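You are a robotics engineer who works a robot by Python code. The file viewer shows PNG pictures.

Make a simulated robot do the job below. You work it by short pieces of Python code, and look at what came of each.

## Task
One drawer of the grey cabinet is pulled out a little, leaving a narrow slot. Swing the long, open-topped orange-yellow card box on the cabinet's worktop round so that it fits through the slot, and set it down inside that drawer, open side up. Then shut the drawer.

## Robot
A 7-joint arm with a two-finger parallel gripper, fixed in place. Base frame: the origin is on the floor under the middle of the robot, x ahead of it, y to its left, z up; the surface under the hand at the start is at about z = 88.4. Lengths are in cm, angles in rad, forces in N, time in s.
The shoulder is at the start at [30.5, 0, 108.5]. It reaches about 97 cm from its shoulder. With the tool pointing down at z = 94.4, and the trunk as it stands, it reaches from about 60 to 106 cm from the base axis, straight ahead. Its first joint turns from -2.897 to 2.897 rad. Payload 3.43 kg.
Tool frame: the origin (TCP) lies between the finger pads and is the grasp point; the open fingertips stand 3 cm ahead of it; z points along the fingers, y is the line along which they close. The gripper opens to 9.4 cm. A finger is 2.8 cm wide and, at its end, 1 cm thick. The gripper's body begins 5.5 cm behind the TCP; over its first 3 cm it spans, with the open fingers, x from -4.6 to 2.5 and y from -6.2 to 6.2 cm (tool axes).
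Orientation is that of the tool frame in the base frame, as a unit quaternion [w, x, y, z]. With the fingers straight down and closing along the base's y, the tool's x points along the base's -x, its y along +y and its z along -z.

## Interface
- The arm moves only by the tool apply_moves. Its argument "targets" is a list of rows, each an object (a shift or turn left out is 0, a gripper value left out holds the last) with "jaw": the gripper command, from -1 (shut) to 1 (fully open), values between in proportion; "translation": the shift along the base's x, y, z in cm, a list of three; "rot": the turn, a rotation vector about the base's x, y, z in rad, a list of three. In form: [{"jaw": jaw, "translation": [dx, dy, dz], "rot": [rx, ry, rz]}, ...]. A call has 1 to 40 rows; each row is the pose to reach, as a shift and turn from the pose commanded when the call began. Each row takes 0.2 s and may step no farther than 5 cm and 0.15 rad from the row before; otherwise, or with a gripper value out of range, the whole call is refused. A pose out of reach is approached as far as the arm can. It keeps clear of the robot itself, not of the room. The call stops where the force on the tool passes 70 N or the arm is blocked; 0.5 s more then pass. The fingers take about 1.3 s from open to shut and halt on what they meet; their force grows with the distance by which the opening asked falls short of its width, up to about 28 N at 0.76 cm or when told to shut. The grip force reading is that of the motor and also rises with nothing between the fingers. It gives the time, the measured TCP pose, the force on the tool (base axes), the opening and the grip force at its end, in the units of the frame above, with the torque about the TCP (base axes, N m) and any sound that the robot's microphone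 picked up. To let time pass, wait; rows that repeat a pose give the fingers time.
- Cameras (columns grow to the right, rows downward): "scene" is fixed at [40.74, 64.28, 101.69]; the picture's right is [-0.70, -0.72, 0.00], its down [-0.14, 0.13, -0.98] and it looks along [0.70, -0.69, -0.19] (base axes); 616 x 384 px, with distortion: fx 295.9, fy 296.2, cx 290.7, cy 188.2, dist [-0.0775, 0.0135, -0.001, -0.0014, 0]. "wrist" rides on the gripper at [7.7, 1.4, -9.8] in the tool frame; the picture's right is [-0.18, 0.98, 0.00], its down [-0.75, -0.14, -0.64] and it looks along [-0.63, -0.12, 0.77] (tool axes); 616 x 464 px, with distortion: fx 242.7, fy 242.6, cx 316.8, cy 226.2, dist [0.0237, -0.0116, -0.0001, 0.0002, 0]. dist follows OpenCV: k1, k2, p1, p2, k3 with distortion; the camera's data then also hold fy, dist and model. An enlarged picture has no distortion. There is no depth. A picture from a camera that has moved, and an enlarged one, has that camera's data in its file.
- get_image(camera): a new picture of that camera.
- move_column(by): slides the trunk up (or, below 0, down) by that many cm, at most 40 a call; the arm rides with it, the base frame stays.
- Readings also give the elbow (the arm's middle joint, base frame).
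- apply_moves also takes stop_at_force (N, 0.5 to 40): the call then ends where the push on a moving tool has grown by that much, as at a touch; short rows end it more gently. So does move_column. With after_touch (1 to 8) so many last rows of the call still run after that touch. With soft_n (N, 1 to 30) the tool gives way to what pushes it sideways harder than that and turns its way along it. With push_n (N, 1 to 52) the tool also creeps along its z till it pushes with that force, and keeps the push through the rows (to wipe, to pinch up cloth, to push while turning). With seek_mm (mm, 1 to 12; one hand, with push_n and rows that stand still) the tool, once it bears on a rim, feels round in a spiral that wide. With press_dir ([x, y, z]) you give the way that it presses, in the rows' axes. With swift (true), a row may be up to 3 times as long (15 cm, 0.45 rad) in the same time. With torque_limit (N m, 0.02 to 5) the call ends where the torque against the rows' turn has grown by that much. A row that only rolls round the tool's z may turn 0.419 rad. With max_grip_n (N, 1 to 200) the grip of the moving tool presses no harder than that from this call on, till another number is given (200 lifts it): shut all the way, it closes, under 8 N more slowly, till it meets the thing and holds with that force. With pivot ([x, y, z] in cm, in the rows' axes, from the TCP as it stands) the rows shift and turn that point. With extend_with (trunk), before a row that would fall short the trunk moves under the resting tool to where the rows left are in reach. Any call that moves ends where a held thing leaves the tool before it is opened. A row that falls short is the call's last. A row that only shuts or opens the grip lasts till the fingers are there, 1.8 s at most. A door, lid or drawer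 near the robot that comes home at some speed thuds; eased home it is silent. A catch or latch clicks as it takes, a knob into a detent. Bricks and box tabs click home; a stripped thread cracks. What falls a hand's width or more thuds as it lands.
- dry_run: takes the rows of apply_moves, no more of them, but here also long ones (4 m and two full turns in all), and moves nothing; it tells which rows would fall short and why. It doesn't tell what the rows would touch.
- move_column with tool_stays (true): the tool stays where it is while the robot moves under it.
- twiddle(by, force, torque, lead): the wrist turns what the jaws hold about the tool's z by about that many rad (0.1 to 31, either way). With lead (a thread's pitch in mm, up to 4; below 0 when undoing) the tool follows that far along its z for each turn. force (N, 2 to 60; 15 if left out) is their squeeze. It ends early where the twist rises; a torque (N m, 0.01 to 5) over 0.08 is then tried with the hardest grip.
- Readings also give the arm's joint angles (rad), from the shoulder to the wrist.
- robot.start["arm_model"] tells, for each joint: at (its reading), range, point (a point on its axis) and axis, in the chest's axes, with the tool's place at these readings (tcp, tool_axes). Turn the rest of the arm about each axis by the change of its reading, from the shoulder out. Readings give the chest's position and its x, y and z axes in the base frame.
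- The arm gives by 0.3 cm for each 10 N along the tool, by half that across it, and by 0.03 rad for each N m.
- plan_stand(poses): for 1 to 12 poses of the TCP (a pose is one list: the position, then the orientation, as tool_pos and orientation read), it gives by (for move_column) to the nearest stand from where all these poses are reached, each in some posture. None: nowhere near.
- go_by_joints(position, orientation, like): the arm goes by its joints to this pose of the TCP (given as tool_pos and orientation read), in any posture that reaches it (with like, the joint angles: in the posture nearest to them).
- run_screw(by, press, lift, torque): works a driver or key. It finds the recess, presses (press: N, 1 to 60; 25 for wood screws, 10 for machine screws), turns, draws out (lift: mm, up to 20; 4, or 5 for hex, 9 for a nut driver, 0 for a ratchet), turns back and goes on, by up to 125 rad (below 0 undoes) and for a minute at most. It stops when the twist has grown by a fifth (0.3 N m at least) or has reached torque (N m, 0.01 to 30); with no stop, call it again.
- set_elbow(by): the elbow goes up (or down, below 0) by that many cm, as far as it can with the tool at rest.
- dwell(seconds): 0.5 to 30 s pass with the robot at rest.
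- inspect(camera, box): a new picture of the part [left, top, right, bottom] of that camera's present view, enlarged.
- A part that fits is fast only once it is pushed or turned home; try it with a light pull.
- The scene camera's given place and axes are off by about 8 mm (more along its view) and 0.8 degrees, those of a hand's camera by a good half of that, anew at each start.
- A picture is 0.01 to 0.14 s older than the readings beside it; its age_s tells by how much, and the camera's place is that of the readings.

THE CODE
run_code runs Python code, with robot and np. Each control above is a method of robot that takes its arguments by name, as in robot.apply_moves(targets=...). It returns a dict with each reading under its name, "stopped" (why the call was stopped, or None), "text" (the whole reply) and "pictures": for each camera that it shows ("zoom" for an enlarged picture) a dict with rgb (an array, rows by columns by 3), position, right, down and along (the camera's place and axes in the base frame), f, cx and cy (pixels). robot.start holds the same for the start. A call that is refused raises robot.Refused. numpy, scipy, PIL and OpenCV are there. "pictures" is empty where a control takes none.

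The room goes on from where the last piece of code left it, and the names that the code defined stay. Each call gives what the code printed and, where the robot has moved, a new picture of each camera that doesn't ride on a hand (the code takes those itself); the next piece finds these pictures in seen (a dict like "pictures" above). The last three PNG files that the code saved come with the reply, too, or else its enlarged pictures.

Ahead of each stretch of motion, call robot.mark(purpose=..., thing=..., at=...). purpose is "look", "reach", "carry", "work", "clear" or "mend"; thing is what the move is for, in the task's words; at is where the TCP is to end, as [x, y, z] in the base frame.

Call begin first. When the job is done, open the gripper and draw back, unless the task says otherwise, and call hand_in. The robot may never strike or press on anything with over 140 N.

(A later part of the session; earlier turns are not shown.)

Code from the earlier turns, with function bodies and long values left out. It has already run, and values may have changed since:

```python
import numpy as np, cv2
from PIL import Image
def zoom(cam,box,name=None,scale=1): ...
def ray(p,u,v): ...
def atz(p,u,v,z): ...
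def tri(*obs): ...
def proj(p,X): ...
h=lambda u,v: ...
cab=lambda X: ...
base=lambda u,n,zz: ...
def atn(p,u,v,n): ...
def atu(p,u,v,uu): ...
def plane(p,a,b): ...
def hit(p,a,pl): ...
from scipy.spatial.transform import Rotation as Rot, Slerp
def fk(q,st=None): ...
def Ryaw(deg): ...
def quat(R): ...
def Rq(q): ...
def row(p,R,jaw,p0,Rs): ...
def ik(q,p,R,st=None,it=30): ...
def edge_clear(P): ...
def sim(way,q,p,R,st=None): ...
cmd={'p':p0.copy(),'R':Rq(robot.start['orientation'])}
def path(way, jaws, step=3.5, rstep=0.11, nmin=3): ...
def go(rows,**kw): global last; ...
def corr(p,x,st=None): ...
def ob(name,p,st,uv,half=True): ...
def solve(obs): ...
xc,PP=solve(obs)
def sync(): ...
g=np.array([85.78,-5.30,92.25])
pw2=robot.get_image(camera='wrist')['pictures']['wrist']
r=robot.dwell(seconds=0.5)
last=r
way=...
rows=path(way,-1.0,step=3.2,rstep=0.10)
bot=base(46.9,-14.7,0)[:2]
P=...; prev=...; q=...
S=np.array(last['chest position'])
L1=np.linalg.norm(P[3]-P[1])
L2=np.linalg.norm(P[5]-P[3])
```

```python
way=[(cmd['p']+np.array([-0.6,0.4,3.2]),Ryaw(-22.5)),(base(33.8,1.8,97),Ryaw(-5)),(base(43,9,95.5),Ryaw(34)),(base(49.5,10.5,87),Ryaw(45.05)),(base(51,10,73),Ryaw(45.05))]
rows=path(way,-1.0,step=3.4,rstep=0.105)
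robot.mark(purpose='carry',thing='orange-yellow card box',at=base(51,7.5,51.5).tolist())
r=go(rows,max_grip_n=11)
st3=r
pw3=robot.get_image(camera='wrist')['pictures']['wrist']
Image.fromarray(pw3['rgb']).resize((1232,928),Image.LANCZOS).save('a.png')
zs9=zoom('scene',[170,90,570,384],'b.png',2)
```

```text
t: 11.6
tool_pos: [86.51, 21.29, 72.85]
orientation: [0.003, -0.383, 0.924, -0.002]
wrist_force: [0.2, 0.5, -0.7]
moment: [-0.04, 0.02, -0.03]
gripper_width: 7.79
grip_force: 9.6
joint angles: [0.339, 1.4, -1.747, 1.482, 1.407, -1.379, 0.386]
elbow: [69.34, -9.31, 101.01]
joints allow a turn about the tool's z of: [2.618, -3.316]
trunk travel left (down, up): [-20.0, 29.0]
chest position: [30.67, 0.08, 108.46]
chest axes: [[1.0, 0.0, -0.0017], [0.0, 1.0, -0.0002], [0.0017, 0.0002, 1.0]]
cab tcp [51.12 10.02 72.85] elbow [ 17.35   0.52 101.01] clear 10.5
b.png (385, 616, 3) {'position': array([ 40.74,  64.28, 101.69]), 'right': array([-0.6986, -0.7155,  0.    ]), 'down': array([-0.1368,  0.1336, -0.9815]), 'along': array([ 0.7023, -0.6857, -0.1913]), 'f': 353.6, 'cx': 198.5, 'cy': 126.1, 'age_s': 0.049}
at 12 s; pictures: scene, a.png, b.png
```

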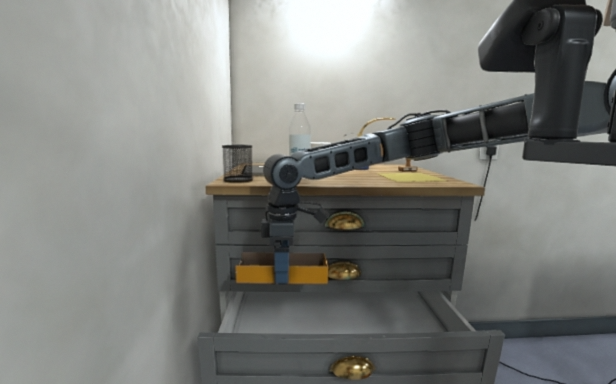

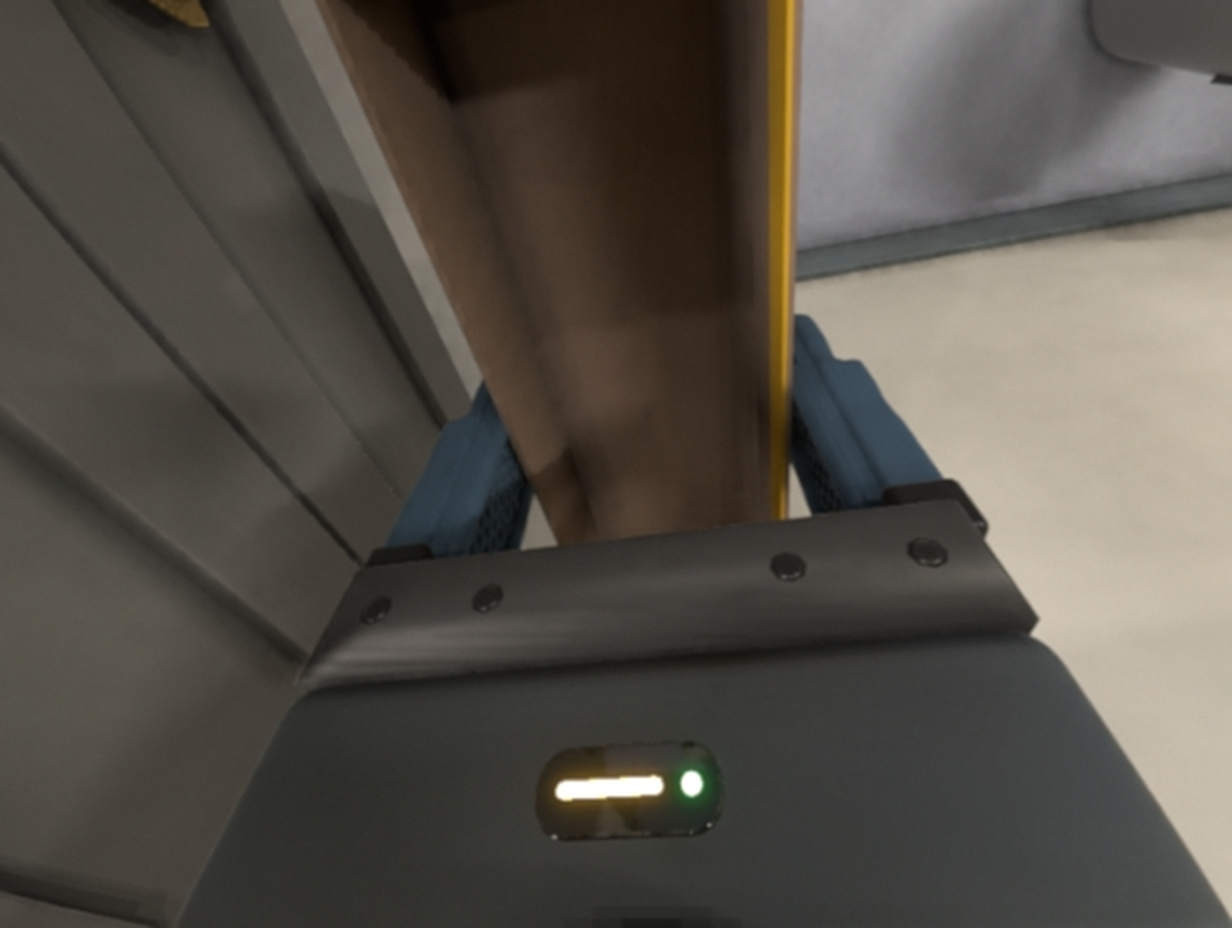

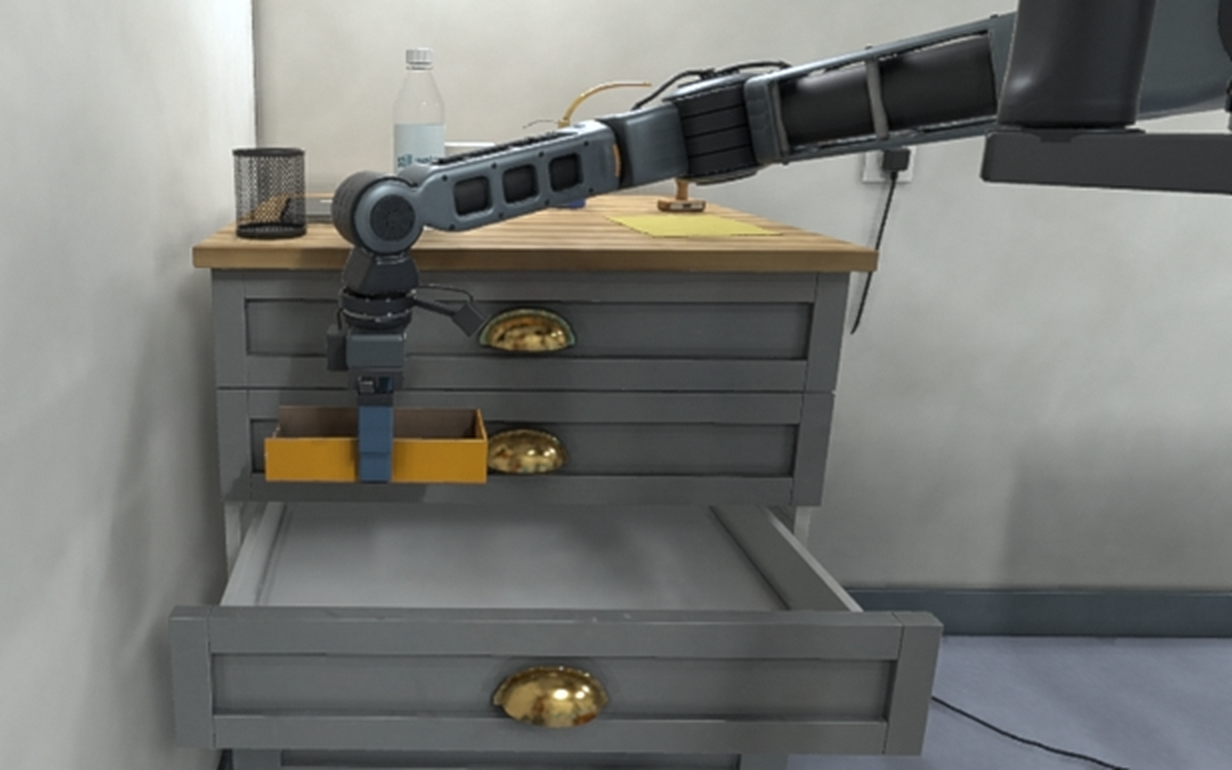

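```python
sync()
def raise_elbow(q,st,dz):
    q=np.array(q,float);t0,R_,P,A=fk(q,st);z_0=P[3][2]
    for _ in range(400):
        t,_,P,A=fk(q,st)
        if P[3][2]>z_0+dz:break
        J=np.vstack([np.cross(A,t-P).T/30,A.T]);nv=np.linalg.svd(J)[2][-1]
        if fk(q+0.01*nv,st)[2][3][2]<P[3][2]:nv=-nv
        q=ik(q+0.02*nv,t0,R_,st)
    return q
down=[(base(51,9,67),Ryaw(45)),(base(51,8,62),Ryaw(45)),(base(51,7.6,58),Ryaw(45)),(base(51,7.4,55),Ryaw(45)),(base(51,7.4,51.5),Ryaw(45))]
for dz in(0,10,14,18):
    qq=raise_elbow(last['joint angles'],last,dz);print('dz',dz,qq.round(2))
    sim(down,qq,cmd['p'],cmd['R'],last)
# check the 2nd drawer's lower edge with the corrected wrist camera
q3=corr(pw3,xc[6:12],st3)
print([cab(atz(q3,*h(*a),58.0)) for a in [(275,0),(400,230),(470,375)]])
zw9=zoom('wrist',[40,0,300,260],'a.png',2)
```

```text
dz 0 [ 0.34  1.41 -1.76  1.48  1.42 -1.37  0.39]
[51.  9. 67.] [ 0.32  1.33 -1.81  1.37  1.37 -1.3   0.33] elbow [68.6 -8.5 98. ] [17.41  1.64 97.95] clear 6.8
[51.  8. 62.] [ 0.29  1.26 -1.84  1.26  1.34 -1.23  0.27] elbow [68.  -7.3 95.3] [17.79  2.88 95.25] clear 5.2
[51.   7.6 58. ] [ 0.26  1.2  -1.86  1.16  1.32 -1.18  0.22] elbow [67.4 -6.  93.1] [18.32  4.26 93.07] clear 5.2
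[51.   7.4 55. ] [ 0.23  1.16 -1.86  1.08  1.32 -1.14  0.18] elbow [66.8 -4.7 91.4] [18.84  5.54 91.44] clear 5.9
[51.   7.4 51.5] [ 0.19  1.11 -1.86  0.96  1.32 -1.09  0.12] elbow [66.1 -2.8 89.5] [19.62  7.4  89.52] clear 7.4
dz 10 [ 0.23  1.68 -2.12  1.48  1.75 -1.04  0.38]
[51.  9. 67.] [ 0.21  1.58 -2.16  1.37  1.71 -0.99  0.34] elbow [ 70.6  -5.  106.6] [ 21.26   2.65 106.64] clear 8.3
[51.  8. 62.] [ 0.18  1.49 -2.19  1.26  1.69 -0.95  0.28] elbow [ 70.4  -4.1 102.9] [ 21.74   3.49 102.88] clear 6.5
[51.   7.6 58. ] [ 0.16  1.41 -2.21  1.16  1.68 -0.92  0.24] elbow [69.9 -3.  99.8] [22.19  4.6  99.77] clear 6.1
[51.   7.4 55. ] [ 0.13  1.35 -2.21  1.08  1.68 -0.9   0.2 ] elbow [69.3 -2.  97.4] [22.52  5.71 97.36] clear 6.4
[51.   7.4 51.5] [ 0.1   1.27 -2.21  0.96  1.68 -0.88  0.14] elbow [68.4 -0.5 94.5] [22.94  7.41 94.45] clear 7.4
dz 14 [ 0.15  1.8  -2.3   1.48  1.93 -0.89  0.33]
[51.  9. 67.] [ 0.12  1.68 -2.35  1.37  1.9  -0.85  0.29] elbow [ 70.9  -2.1 110.2] [ 23.52   4.51 110.22] clear 8.7
[51.  8. 62.] [ 0.11  1.58 -2.37  1.26  1.88 -0.82  0.25] elbow [ 70.9  -1.4 106. ] [ 24.01   5.02 106.04] clear 7.2
[51.   7.6 58. ] [ 0.08  1.49 -2.38  1.16  1.87 -0.8   0.21] elbow [ 70.5  -0.6 102.6] [ 24.36   5.86 102.56] clear 6.9
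[51.   7.4 55. ] [ 0.07  1.42 -2.39  1.08  1.87 -0.79  0.17] elbow [70.   0.2 99.8] [24.56  6.77 99.83] clear 7.1
[51.   7.4 51.5] [ 0.04  1.34 -2.38  0.96  1.88 -0.78  0.11] elbow [69.1  1.4 96.5] [24.75  8.24 96.53] clear 7.4
dz 18 [ 0.01  1.91 -2.56  1.48  2.22 -0.71  0.2 ]
[51.  9. 67.] [ 0.01  1.77 -2.57  1.37  2.16 -0.7   0.19] elbow [ 70.6   1.9 113.5] [ 26.23   7.56 113.5 ] clear 8.9
[51.  8. 62.] [ 0.01  1.66 -2.57  1.26  2.12 -0.69  0.16] elbow [ 70.9   2.  108.8] [ 26.46   7.38 108.75] clear 7.9
[51.   7.6 58. ] [-0.    1.56 -2.57  1.16  2.11 -0.68  0.13] elbow [ 70.7   2.4 104.9] [ 26.63   7.81 104.91] clear 7.6
[51.   7.4 55. ] [-0.02  1.49 -2.56  1.08  2.11 -0.68  0.1 ] elbow [ 70.3   2.9 101.9] [ 26.68   8.46 101.94] clear 7.4
[51.   7.4 51.5] [-0.04  1.4  -2.55  0.96  2.11 -0.69  0.05] elbow [69.5  3.7 98.3] [26.65  9.6  98.34] clear 7.4
[array([39.26, -2.31, 58.  ]), array([47.79, -1.63, 58.  ]), array([56.12, -1.51, 58.  ])]
a.png (462, 616, 3) {'position': array([79.88, 16.82, 82.95]), 'right': array([-0.5665,  0.8241, -0.0022]), 'down': array([0.6284, 0.4337, 0.6458]), 'along': array([ 0.5331,  0.3644, -0.7636]), 'f': 429.8, 'cx': 568.8, 'cy': 402.1, 'age_s': 0.025}
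at 12 s; pictures: a.png
```

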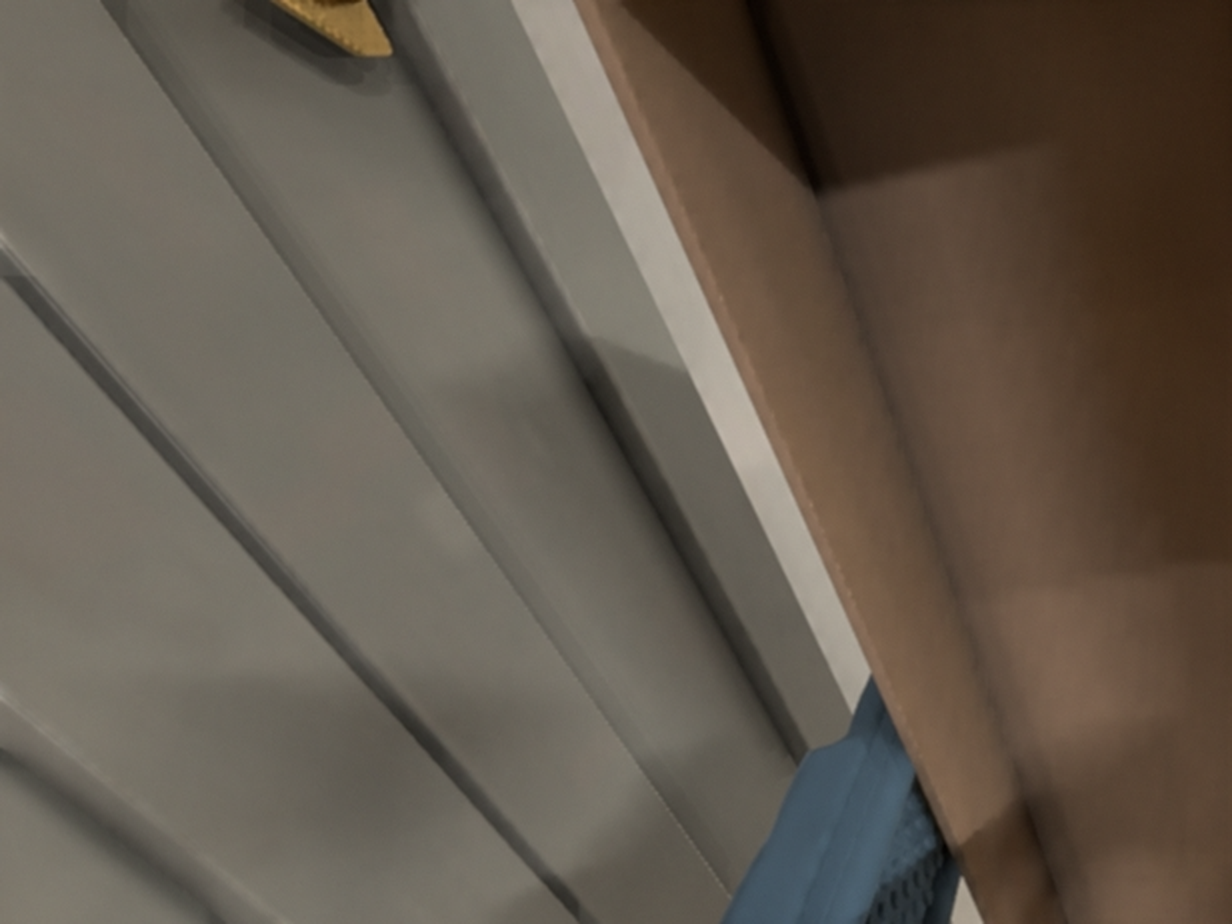

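```python
q9=corr(zw9,xc[6:12],st3)
print([cab(atz(q9,*h(*a),58.0)) for a in [(513,0),(852,712)]])
robot.mark(purpose='carry',thing='orange-yellow card box',at=base(51,7.5,51.5).tolist())
r=robot.set_elbow(by=16);last=r;print(r['text']);sync()
P=fk(r['joint angles'],r)[2];print(cab(P[3]),edge_clear(P))
if r['elbow'][2]>112 and not r['stopped']:
    r=go(path([(base(51,9.2,68),Ryaw(45.05)),(base(51,8.2,63),Ryaw(45.05))],-1.0,step=3.0))
    st4=r
    pw4=robot.get_image(camera='wrist')['pictures']['wrist']
    Image.fromarray(pw4['rgb']).resize((1232,928),Image.LANCZOS).save('a.png')
    zs10=zoom('scene',[170,90,570,384],'b.png',2)
```

```text
[array([39.12, -2.1 , 58.  ]), array([57.88, -2.11, 58.  ])]
t: 13.3
tool_pos: [86.54, 21.3, 72.9]
orientation: [0.002, -0.384, 0.923, -0.001]
wrist_force: [-0.3, 0.5, 0.1]
moment: [-0.02, -0.01, -0.02]
gripper_width: 7.8
grip_force: 9.3
joint angles: [0.079, 1.862, -2.429, 1.482, 2.075, -0.798, 0.274]
elbow: [70.16, -0.62, 117.33]
trunk travel left (down, up): [-20.0, 29.0]
chest position: [30.67, 0.08, 108.42]
chest axes: [[1.0, -0.0001, -0.0017], [0.0001, 1.0, -0.0004], [0.0017, 0.0004, 1.0]]
[ 24.1    6.31 117.27] 11.6
t: 14.9
tool_pos: [87.58, 19.99, 63.02]
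orientation: [0.0, -0.383, 0.924, -0.001]
wrist_force: [-0.8, 0.0, -0.9]
moment: [0.02, -0.01, 0.01]
gripper_width: 7.8
grip_force: 9.0
joint angles: [0.175, 1.532, -2.229, 1.302, 1.723, -0.929, 0.304]
elbow: [70.1, -3.57, 104.87]
joints allow a turn about the tool's z of: [2.793, -3.316]
trunk travel left (down, up): [-20.0, 29.0]
chest position: [30.64, 0.09, 108.51]
chest axes: [[1.0, 0.0001, -0.0018], [-0.0001, 1.0, -0.0003], [0.0018, 0.0003, 1.0]]
cab tcp [50.96  8.35 63.02] elbow [ 21.94   4.04 104.87] clear 7.2
b.png (385, 616, 3) {'position': array([ 40.74,  64.28, 101.69]), 'right': array([-0.6986, -0.7155,  0.    ]), 'down': array([-0.1368,  0.1336, -0.9815]), 'along': array([ 0.7023, -0.6857, -0.1913]), 'f': 353.6, 'cx': 198.5, 'cy': 126.1, 'age_s': 0.068}
at 15 s; pictures: scene, a.png, b.png
```

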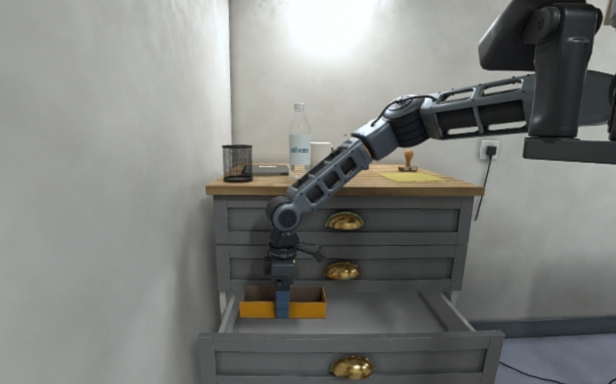

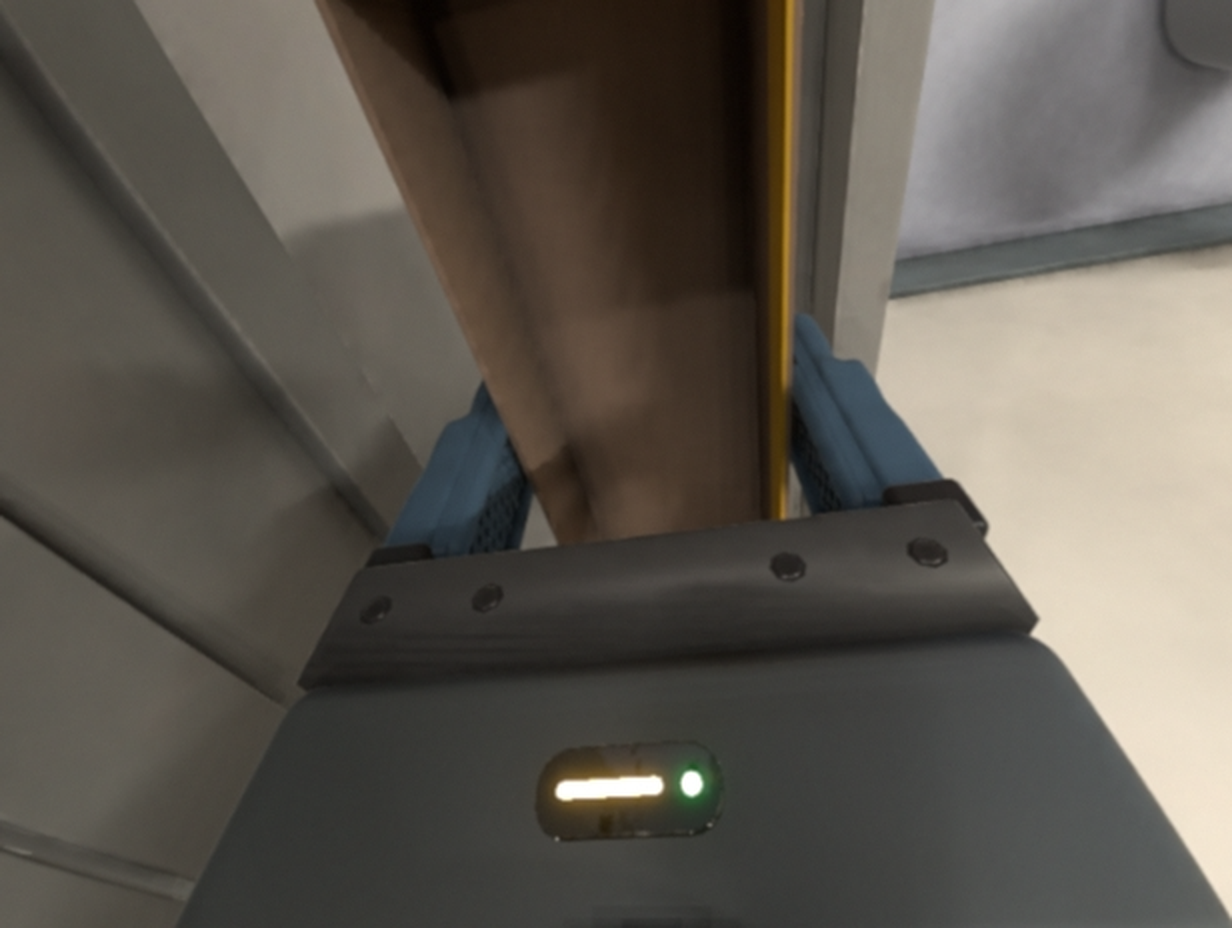

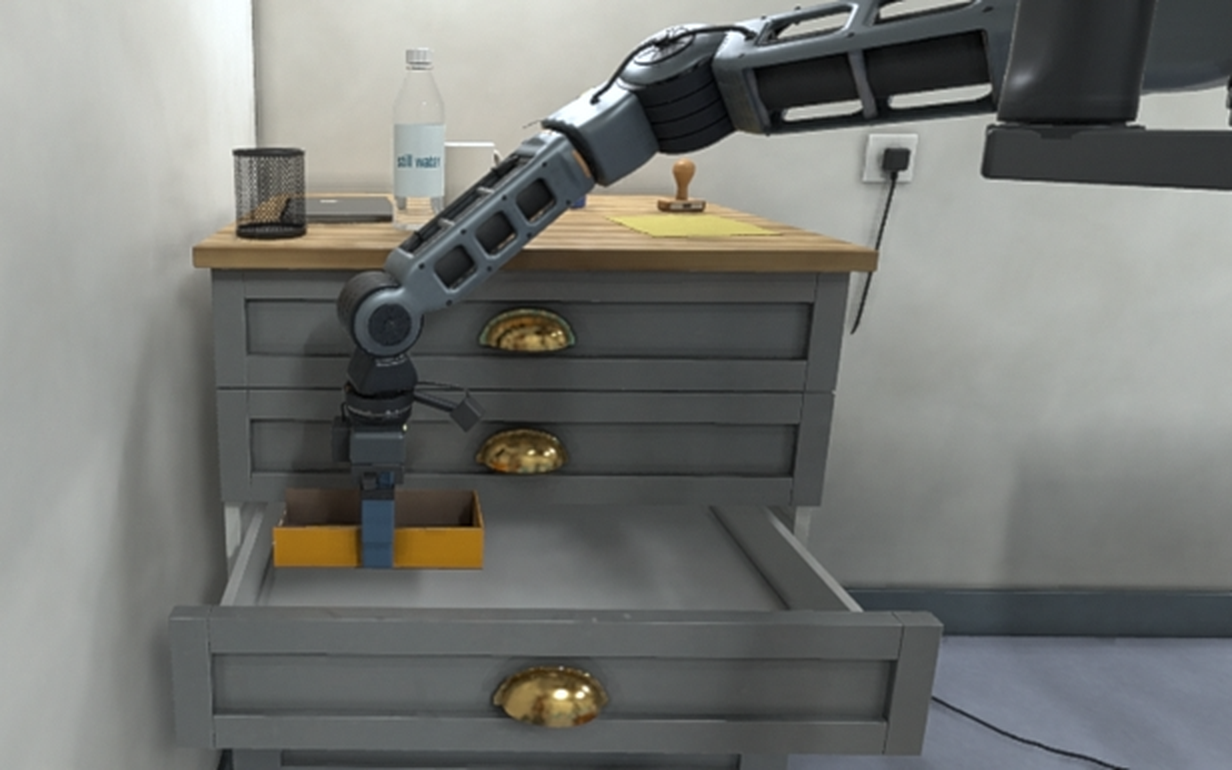

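```python
q4=corr(pw4,xc[6:12],st4)
for zz in (57.7,):
    print('inner',[cab(atz(q4,*h(*a),zz)) for a in [(862,0),(833,350)]])
    print('outer',[cab(atz(q4,*h(*a),zz)) for a in [(935,0),(878,370)]])
print('wall',[cab(atz(q4,*h(*a),55.1)) for a in [(825,0),(811,310),(806,0)]])
print('2nd',[cab(atz(q4,*h(*a),58.0)) for a in [(135,0),(420,462)]])
zw10=zoom('wrist',[370,0,490,190],'a.png',2)
sync()
down=[(base(51,7.9,58),Ryaw(45)),(base(51,7.5,55),Ryaw(45)),(base(51,7.3,51.5),Ryaw(45))]
sim(down,last['joint angles'],cmd['p'],cmd['R'],last)
```

```text
inner [array([43.  , 14.69, 57.7 ]), array([52.1 , 14.76, 57.7 ])]
outer [array([43.3 , 16.35, 57.7 ]), array([53.21, 16.39, 57.7 ])]
wall [array([42.85, 14.57, 55.1 ]), array([51.75, 14.66, 55.1 ]), array([42.76, 14.07, 55.1 ])]
2nd [array([39.9 , -1.85, 58.  ]), array([54.29, -1.8 , 58.  ])]
a.png (462, 616, 3) {'position': array([81.04, 15.55, 72.91]), 'right': array([-0.5671,  0.8236, -0.0023]), 'down': array([0.6308, 0.4361, 0.6419]), 'along': array([ 0.5296,  0.3625, -0.7669]), 'f': 597.1, 'cx': 32.2, 'cy': 550.2, 'age_s': 0.044}
[51.   7.9 58. ] [ 0.14  1.43 -2.25  1.17  1.71 -0.89  0.24] elbow [ 70.   -2.4 100.4] [ 22.7    4.9  100.44] clear 6.5
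[51.   7.5 55. ] [ 0.12  1.36 -2.25  1.08  1.71 -0.88  0.19] elbow [69.5 -1.5 97.9] [22.95  5.95 97.92] clear 6.6
[51.   7.3 51.5] [ 0.09  1.28 -2.24  0.96  1.72 -0.86  0.13] elbow [68.5 -0.1 94.9] [23.29  7.6  94.88] clear 7.3
at 15 s; pictures: a.png
```

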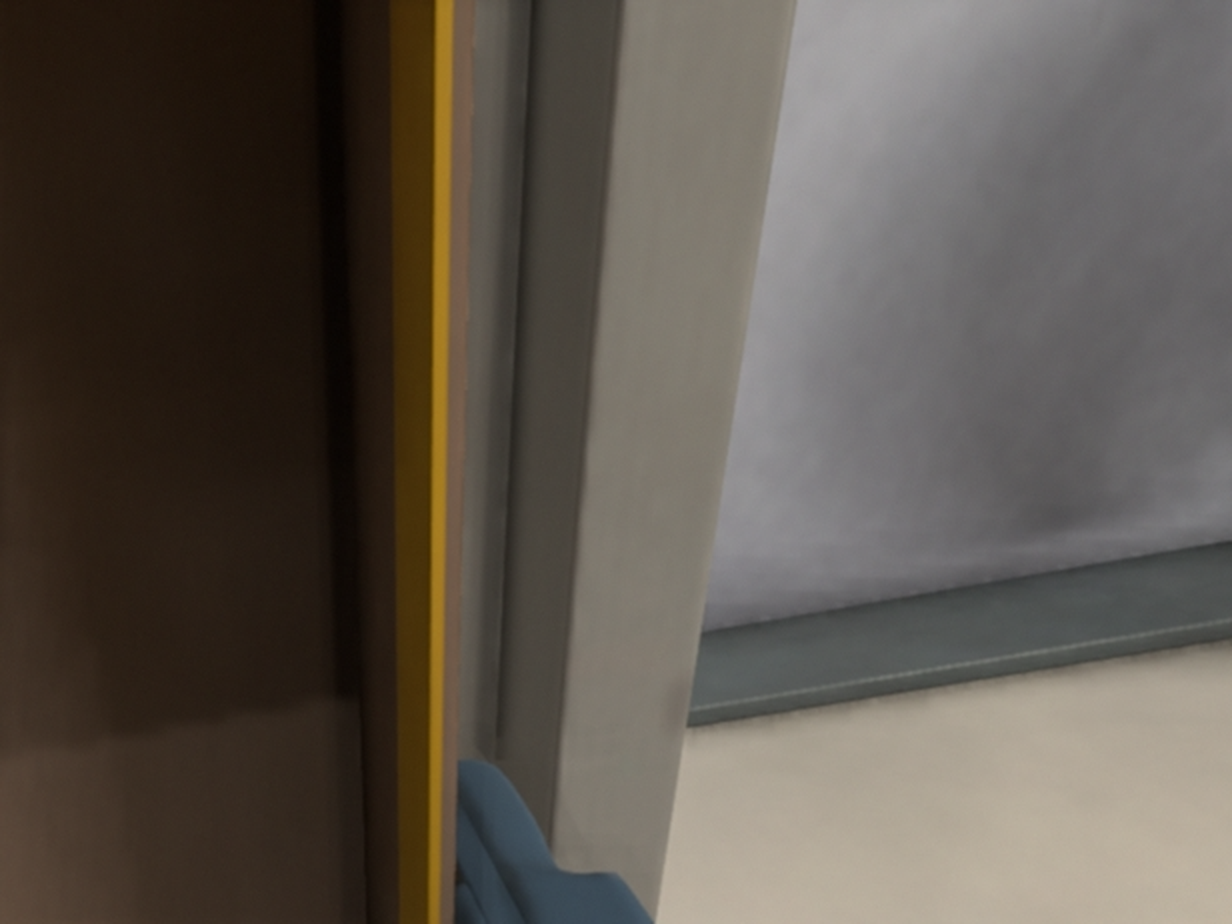

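```python
sync()
Rf=Ryaw(45.05)
wp=[(8.1,61),(7.8,59),(7.5,57),(7.25,55.3),(7.1,54),(7.0,53.1),(7.0,52.6)]+[(7.0,zz) for zz in np.arange(52.35,50.2,-0.22)]
rows=[row(base(51,n_,zz),Rf,-1,cmd['p'],cmd['R']) for n_,zz in wp]
r=go(rows,stop_at_force=3)
st5=r
pw5=robot.get_image(camera='wrist')['pictures']['wrist']
Image.fromarray(pw5['rgb']).resize((1232,928),Image.LANCZOS).save('a.png')
zs11=zoom('scene',[190,200,430,384],'b.png',2)
```

```text
t: 19.5
tool_pos: [88.72, 19.62, 56.07]
orientation: [0.004, -0.389, 0.921, 0.001]
wrist_force: [0.6, -0.3, -0.3]
moment: [0.05, 0.0, -0.01]
gripper_width: 7.8
grip_force: 9.3
joint angles: [0.113, 1.414, -2.279, 1.112, 1.758, -0.86, 0.192]
elbow: [70.17, -1.57, 99.08]
joints allow a turn about the tool's z of: [2.793, -3.142]
the forearm leant on something, up to 68 N
trunk travel left (down, up): [-19.6, 29.4]
chest position: [30.74, 0.1, 107.98]
chest axes: [[1.0, -0.0001, -0.0018], [0.0001, 1.0, -0.0003], [0.0018, 0.0003, 1.0]]
hardest press of base, trunk or arm so far: 78 N
stops so far: 1
stopped in row 5: the arm was blocked (forearm on something outside); the commanded pose is now the measured one
cab tcp [51.5   7.28 56.07] elbow [23.4   5.41 99.08] clear 6.5
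b.png (385, 616, 3) {'position': array([ 40.74,  64.28, 101.69]), 'right': array([-0.6986, -0.7155,  0.    ]), 'down': array([-0.1368,  0.1336, -0.9815]), 'along': array([ 0.7023, -0.6857, -0.1913]), 'f': 584.5, 'cx': 266.0, 'cy': -23.4, 'age_s': 0.056}
at 19 s; hardest press of base, trunk or arm so far: 78 N; pictures: scene, a.png, b.png
```

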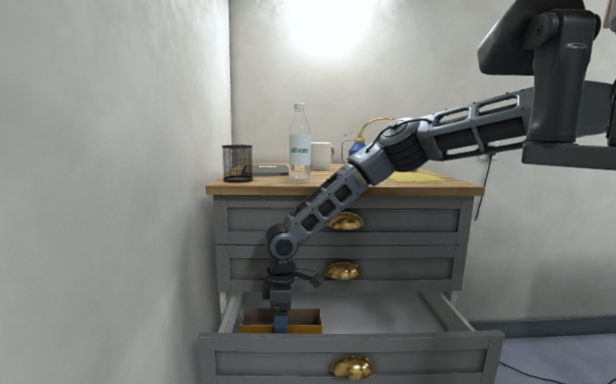

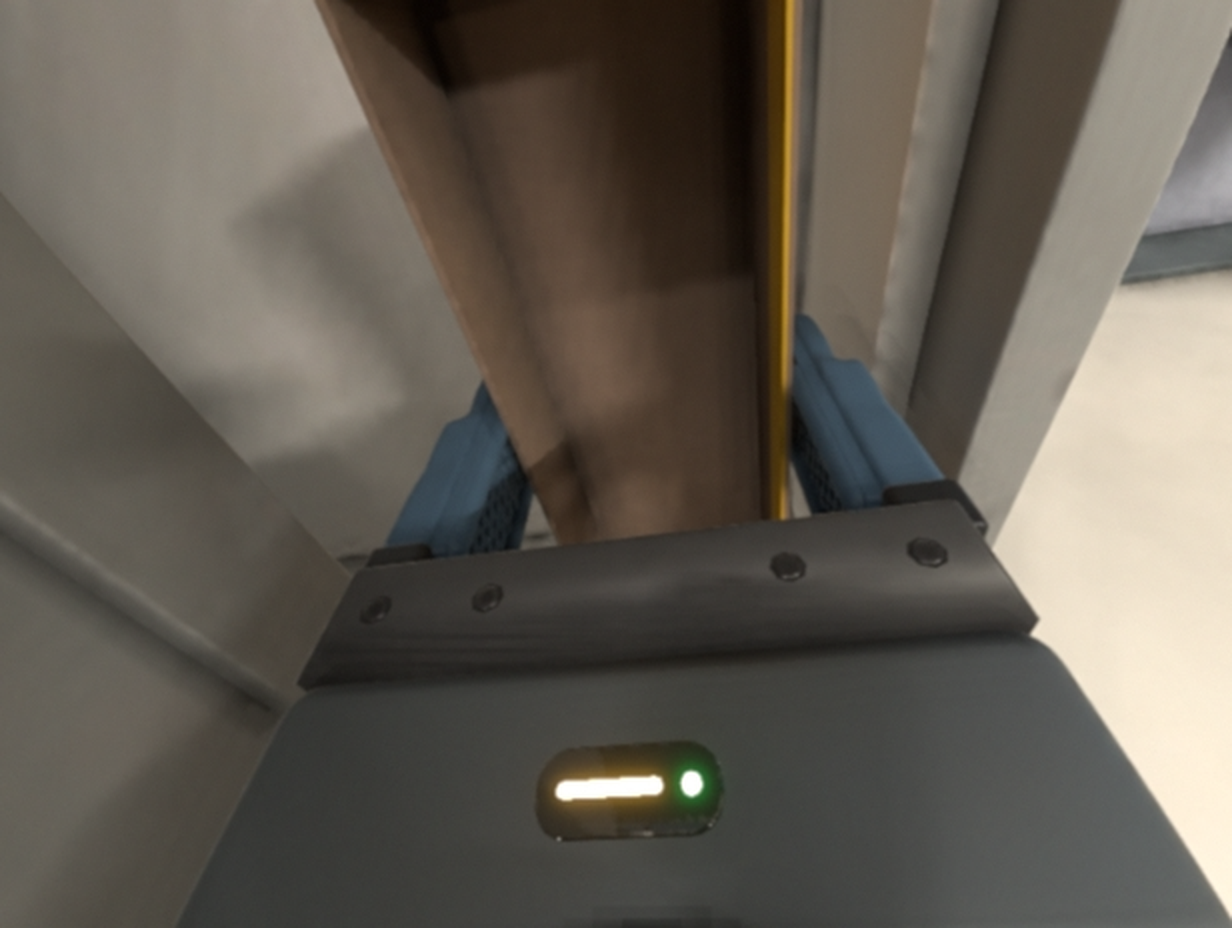

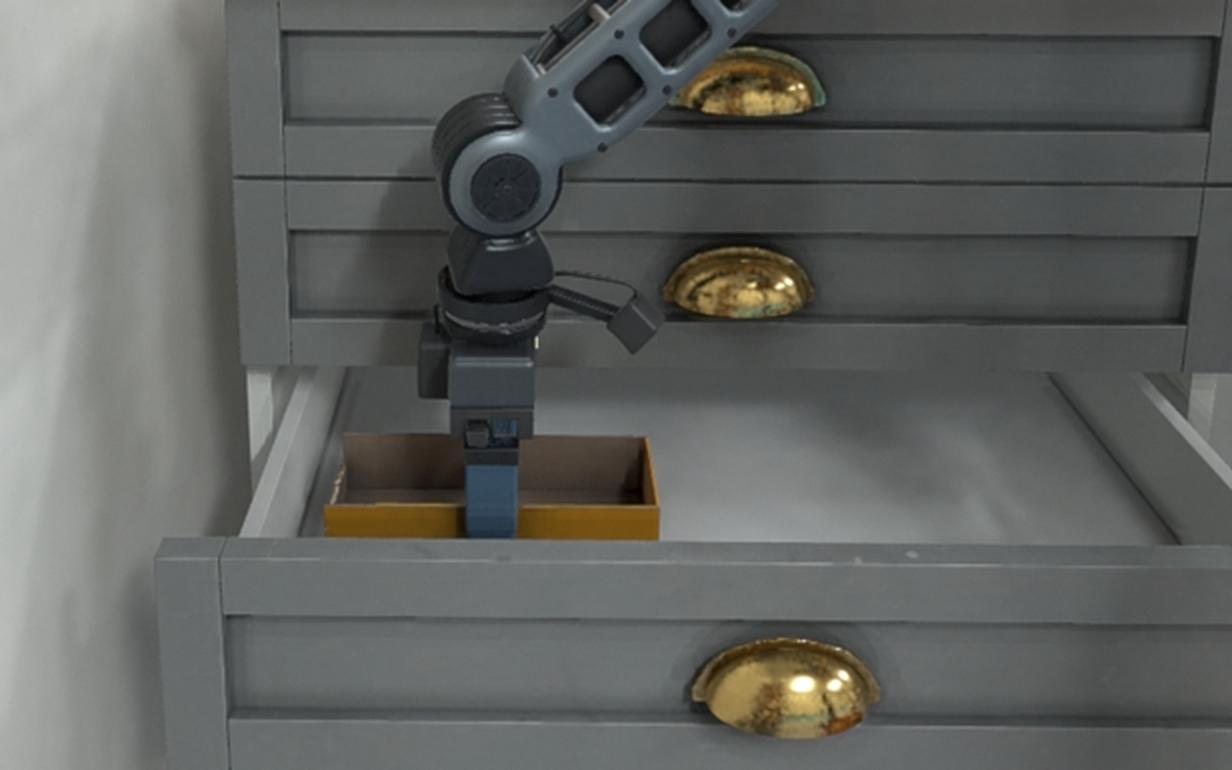

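```python
sync()
def clear2(P):
    out=[]
    for s0,s1 in((0,0.36),(0.36,1)):
        best=1e9
        for s in np.linspace(s0,s1,20):
            c=cab(P[3]*(1-s)+P[5]*s)
            d=np.array([max(-c[0],c[0]-71.5,0),max(c[1],0),max(c[2]-88.45,85.6-c[2],0)])
            best=min(best,np.linalg.norm(d))
        out.append(round(float(best),1))
    return out
print('now thick/thin',clear2(fk(last['joint angles'],last)[2]),'before',clear2(fk(st4['joint angles'],st4)[2]))
for up in(5,7,8):
    q=np.array(last['joint angles']);print('trunk +',up)
    for d in np.linspace(0,up,6)[1:]:
        st=dict(last);st['chest position']=np.array(last['chest position'])+[0,0,d]
        q=ik(q,cmd['p'],cmd['R'],st);P=fk(q,st)[2];print('  ',round(d,1),q.round(2),cab(P[3]),clear2(P))
    for zz in(54,52.5,51.3,50.5):
        q=ik(q,base(51.3,7.1,zz),Rf,st);t,_,P,_=fk(q,st);print('   z',t[2].round(1),q.round(2),cab(P[3]),clear2(P))
print(robot.plan_stand(poses=[list(base(51.3,7.1,50.5))+quat(Rf)]))
zs12=zoom('scene',[310,105,470,215],'a.png',2)
```

```text
now thick/thin [6.9, 6.5] before [10.2, 7.2]
trunk + 5
   1.0 [ 0.11  1.39 -2.28  1.08  1.76 -0.85  0.17] [23.52  6.01 99.29] [7.0, 6.6]
   2.0 [ 0.1   1.37 -2.28  1.05  1.76 -0.85  0.16] [23.62  6.42 99.43] [7.3, 6.8]
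   3.0 [ 0.09  1.34 -2.28  1.02  1.76 -0.84  0.14] [23.72  6.86 99.56] [7.6, 7.1]
   4.0 [ 0.08  1.32 -2.28  0.98  1.76 -0.84  0.13] [23.81  7.34 99.67] [7.9, 7.3]
   5.0 [ 0.07  1.3  -2.28  0.95  1.76 -0.83  0.11] [23.9   7.86 99.77] [8.2, 7.5]
   z 54.0 [ 0.04  1.24 -2.27  0.86  1.78 -0.84  0.07] [24.03  9.06 97.82] [8.4, 8.0]
   z 52.5 [ 0.02  1.2  -2.25  0.79  1.79 -0.83  0.03] [24.16 10.14 96.37] [9.1, 8.7]
   z 51.3 [ 0.    1.17 -2.24  0.73  1.8  -0.83 -0.01] [24.28 11.16 95.15] [9.7, 9.4]
   z 50.5 [-0.01  1.15 -2.23  0.68  1.81 -0.83 -0.04] [24.37 11.94 94.3 ] [10.2, 9.9]
trunk + 7
   1.4 [ 0.1   1.38 -2.28  1.07  1.76 -0.85  0.17] [23.56  6.17 99.34] [7.1, 6.7]
   2.8 [ 0.09  1.35 -2.28  1.02  1.76 -0.84  0.15] [23.7   6.77 99.53] [7.5, 7.0]
   4.2 [ 0.08  1.32 -2.28  0.98  1.76 -0.84  0.12] [23.83  7.44 99.69] [7.9, 7.4]
   5.6 [ 0.06  1.28 -2.27  0.92  1.77 -0.83  0.1 ] [23.95  8.19 99.82] [8.4, 7.6]
   7.0 [ 0.04  1.25 -2.27  0.87  1.77 -0.83  0.06] [24.07  9.05 99.91] [9.0, 8.0]
   z 54.0 [ 0.01  1.19 -2.25  0.76  1.79 -0.83  0.01] [24.21 10.54 97.86] [9.4, 8.7]
   z 52.5 [-0.01  1.15 -2.23  0.68  1.81 -0.83 -0.04] [24.37 11.94 96.3 ] [10.2, 9.5]
   z 51.3 [-0.04  1.11 -2.21  0.59  1.83 -0.84 -0.09] [24.54 13.34 94.96] [11.1, 10.4]
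   z 50.5 [-0.07  1.08 -2.19  0.52  1.85 -0.84 -0.14] [24.69 14.52 93.99] [11.8, 11.2]
trunk + 8
   1.6 [ 0.1   1.38 -2.28  1.06  1.76 -0.85  0.16] [23.58  6.25 99.37] [7.2, 6.8]
   3.2 [ 0.09  1.34 -2.28  1.01  1.76 -0.84  0.14] [23.73  6.95 99.58] [7.6, 7.1]
   4.8 [ 0.07  1.3  -2.28  0.95  1.76 -0.84  0.11] [23.88  7.75 99.75] [8.1, 7.5]
   6.4 [ 0.05  1.26 -2.27  0.89  1.77 -0.83  0.08] [24.02  8.67 99.88] [8.7, 7.8]
   8.0 [ 0.03  1.22 -2.26  0.82  1.78 -0.83  0.04] [24.15  9.74 99.95] [9.4, 8.2]
   z 54.0 [-0.    1.16 -2.24  0.71  1.8  -0.83 -0.02] [24.31 11.44 97.83] [9.9, 9.0]
   z 52.5 [-0.04  1.11 -2.21  0.61  1.82 -0.84 -0.08] [24.5  13.08 96.19] [10.9, 10.0]
   z 51.3 [-0.08  1.07 -2.18  0.5   1.85 -0.84 -0.15] [24.73 14.86 94.72] [12.1, 11.2]
   z 50.5 [-0.12  1.03 -2.15  0.4   1.88 -0.85 -0.21] [24.98 16.59 93.56] [13.2, 12.2]
{'stopped': None, 'text': 'by: -10.0', 'by': -10.0, 'pictures': {}}
a.png (385, 616, 3) {'position': array([ 40.74,  64.28, 101.69]), 'right': array([-0.6986, -0.7155,  0.    ]), 'down': array([-0.1368,  0.1336, -0.9815]), 'along': array([ 0.7023, -0.6857, -0.1913]), 'f': 1001.2, 'cx': -39.6, 'cy': 290.9, 'age_s': 0.056}
at 19 s; hardest press of base, trunk or arm so far: 78 N; pictures: scene, a.png
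```

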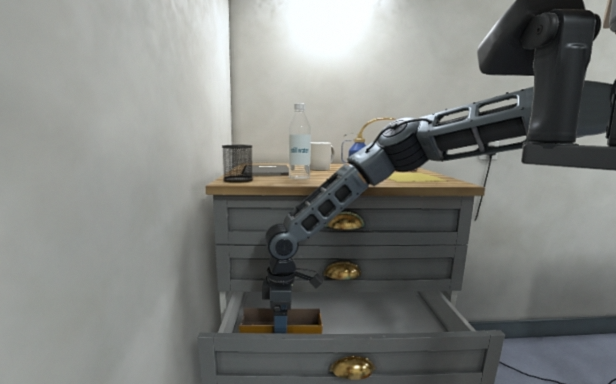

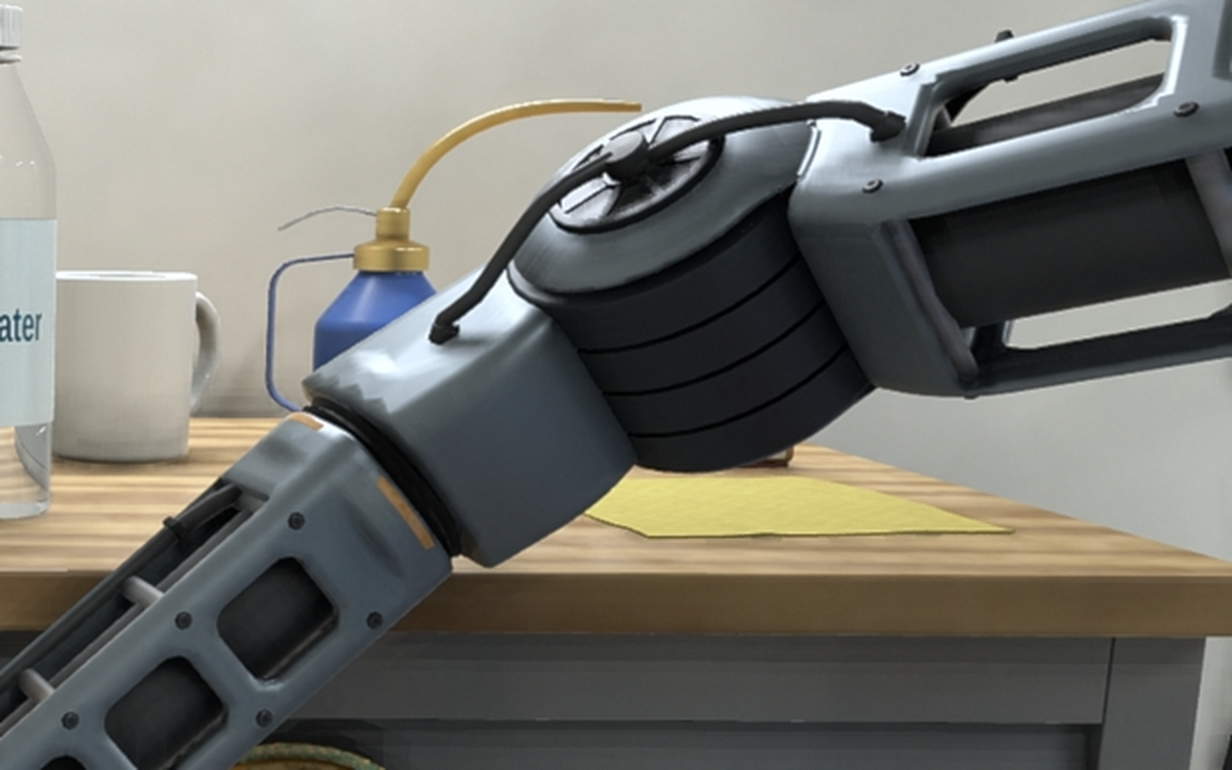

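```python
robot.mark(purpose='mend',thing='orange-yellow card box',at=[float(x) for x in last['tool_pos']])
r=robot.move_column(by=8,tool_stays=True);last=r;print(r['text']);sync()
P=fk(r['joint angles'],r)[2];print(cab(cmd['p']),cab(P[3]),clear2(P))
zs12=zoom('scene',[310,105,470,215],'a.png',2)
```

```text
t: 21.3
tool_pos: [88.74, 19.63, 56.06]
orientation: [0.003, -0.387, 0.922, 0.002]
wrist_force: [0.4, -0.1, 0.0]
moment: [0.04, -0.01, -0.01]
gripper_width: 7.8
grip_force: 9.8
joint angles: [0.031, 1.229, -2.262, 0.833, 1.78, -0.829, 0.047]
elbow: [67.53, 1.55, 100.07]
trunk travel left (down, up): [-27.6, 21.4]
chest position: [30.75, 0.07, 115.81]
chest axes: [[1.0, 0.0, -0.0017], [0.0, 1.0, -0.0004], [0.0017, 0.0004, 1.0]]
hardest press of base, trunk or arm so far: 78 N
stops so far: 1
[51.53  7.27 56.06] [ 24.21   9.6  100.08] [9.4, 8.2]
a.png (385, 616, 3) {'position': array([ 40.74,  64.28, 101.69]), 'right': array([-0.6986, -0.7155,  0.    ]), 'down': array([-0.1368,  0.1336, -0.9815]), 'along': array([ 0.7023, -0.6857, -0.1913]), 'f': 1001.2, 'cx': -39.6, 'cy': 290.9, 'age_s': 0.105}
at 21 s; hardest press of base, trunk or arm so far: 78 N; pictures: scene, a.png
```

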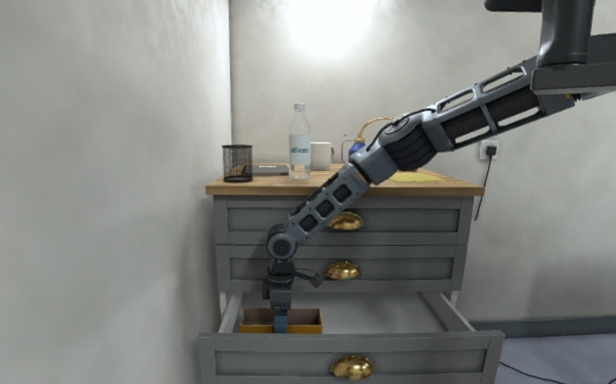

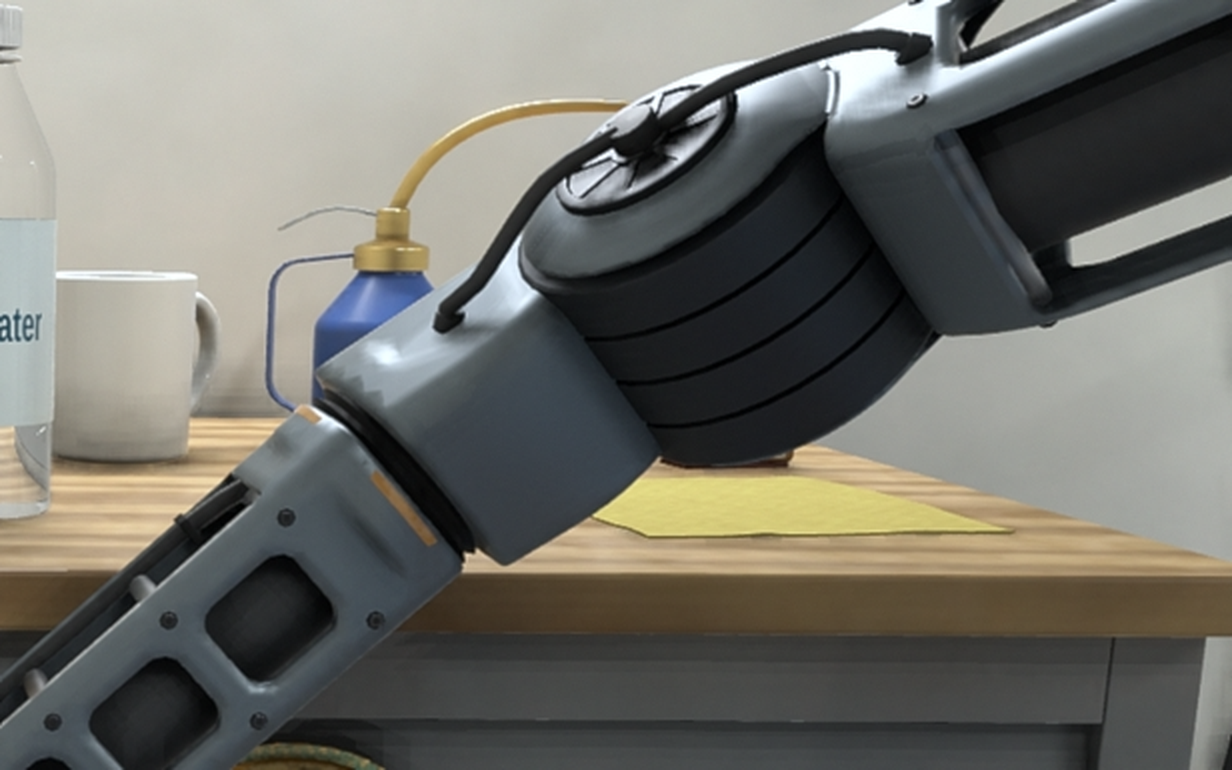

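```python
wp=[(7.2,55.0),(7.1,54),(7.05,53.2),(7.0,52.7)]+[(7.0,zz) for zz in np.arange(52.4,50.5,-0.22)]
rows=[row(base(51.45,n_,zz),Rf,-1,cmd['p'],cmd['R']) for n_,zz in wp]
d=robot.dry_run(targets=rows);print(d['text'])
if 'every row is in reach' in d['text']:
    robot.mark(purpose='carry',thing='orange-yellow card box',at=base(51.45,7.0,51.4).tolist())
    r=go(rows,stop_at_force=3)
    print(clear2(fk(r['joint angles'],r)[2]))
    st6=r
    pw6=robot.get_image(camera='wrist')['pictures']['wrist']
    Image.fromarray(pw6['rgb']).resize((1232,928),Image.LANCZOS).save('a.png')
    zs11=zoom('scene',[190,200,430,384],'b.png',2)
```

```text
every row is in reach
t: 25.3
tool_pos: [88.97, 19.4, 50.77]
orientation: [0.002, -0.385, 0.923, -0.001]
wrist_force: [-0.4, -0.3, 0.7]
moment: [0.01, -0.03, 0.02]
gripper_width: 7.8
grip_force: 10.0
joint angles: [-0.106, 1.03, -2.096, 0.421, 1.81, -0.864, -0.199]
elbow: [63.26, 7.05, 93.77]
joints allow a turn about the tool's z of: [3.142, -2.793]
trunk travel left (down, up): [-27.7, 21.3]
chest position: [30.69, 0.06, 116.01]
chest axes: [[1.0, 0.0, -0.0017], [0.0, 1.0, -0.0005], [0.0017, 0.0005, 1.0]]
hardest press of base, trunk or arm so far: 78 N
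stops so far: 1
stopped in row 13: the force on the tool changed by as much as was asked; the commanded pose now lies on the row's line, as far along as the tool got
cab tcp [51.53  6.95 50.77] elbow [24.61 16.39 93.77] clear 7.0
[12.9, 11.9]
b.png (385, 616, 3) {'position': array([ 40.74,  64.28, 101.69]), 'right': array([-0.6986, -0.7155,  0.    ]), 'down': array([-0.1368,  0.1336, -0.9815]), 'along': array([ 0.7023, -0.6857, -0.1913]), 'f': 584.5, 'cx': 266.0, 'cy': -23.4, 'age_s': 0.05}
at 25 s; hardest press of base, trunk or arm so far: 78 N; pictures: scene, a.png, b.png
```

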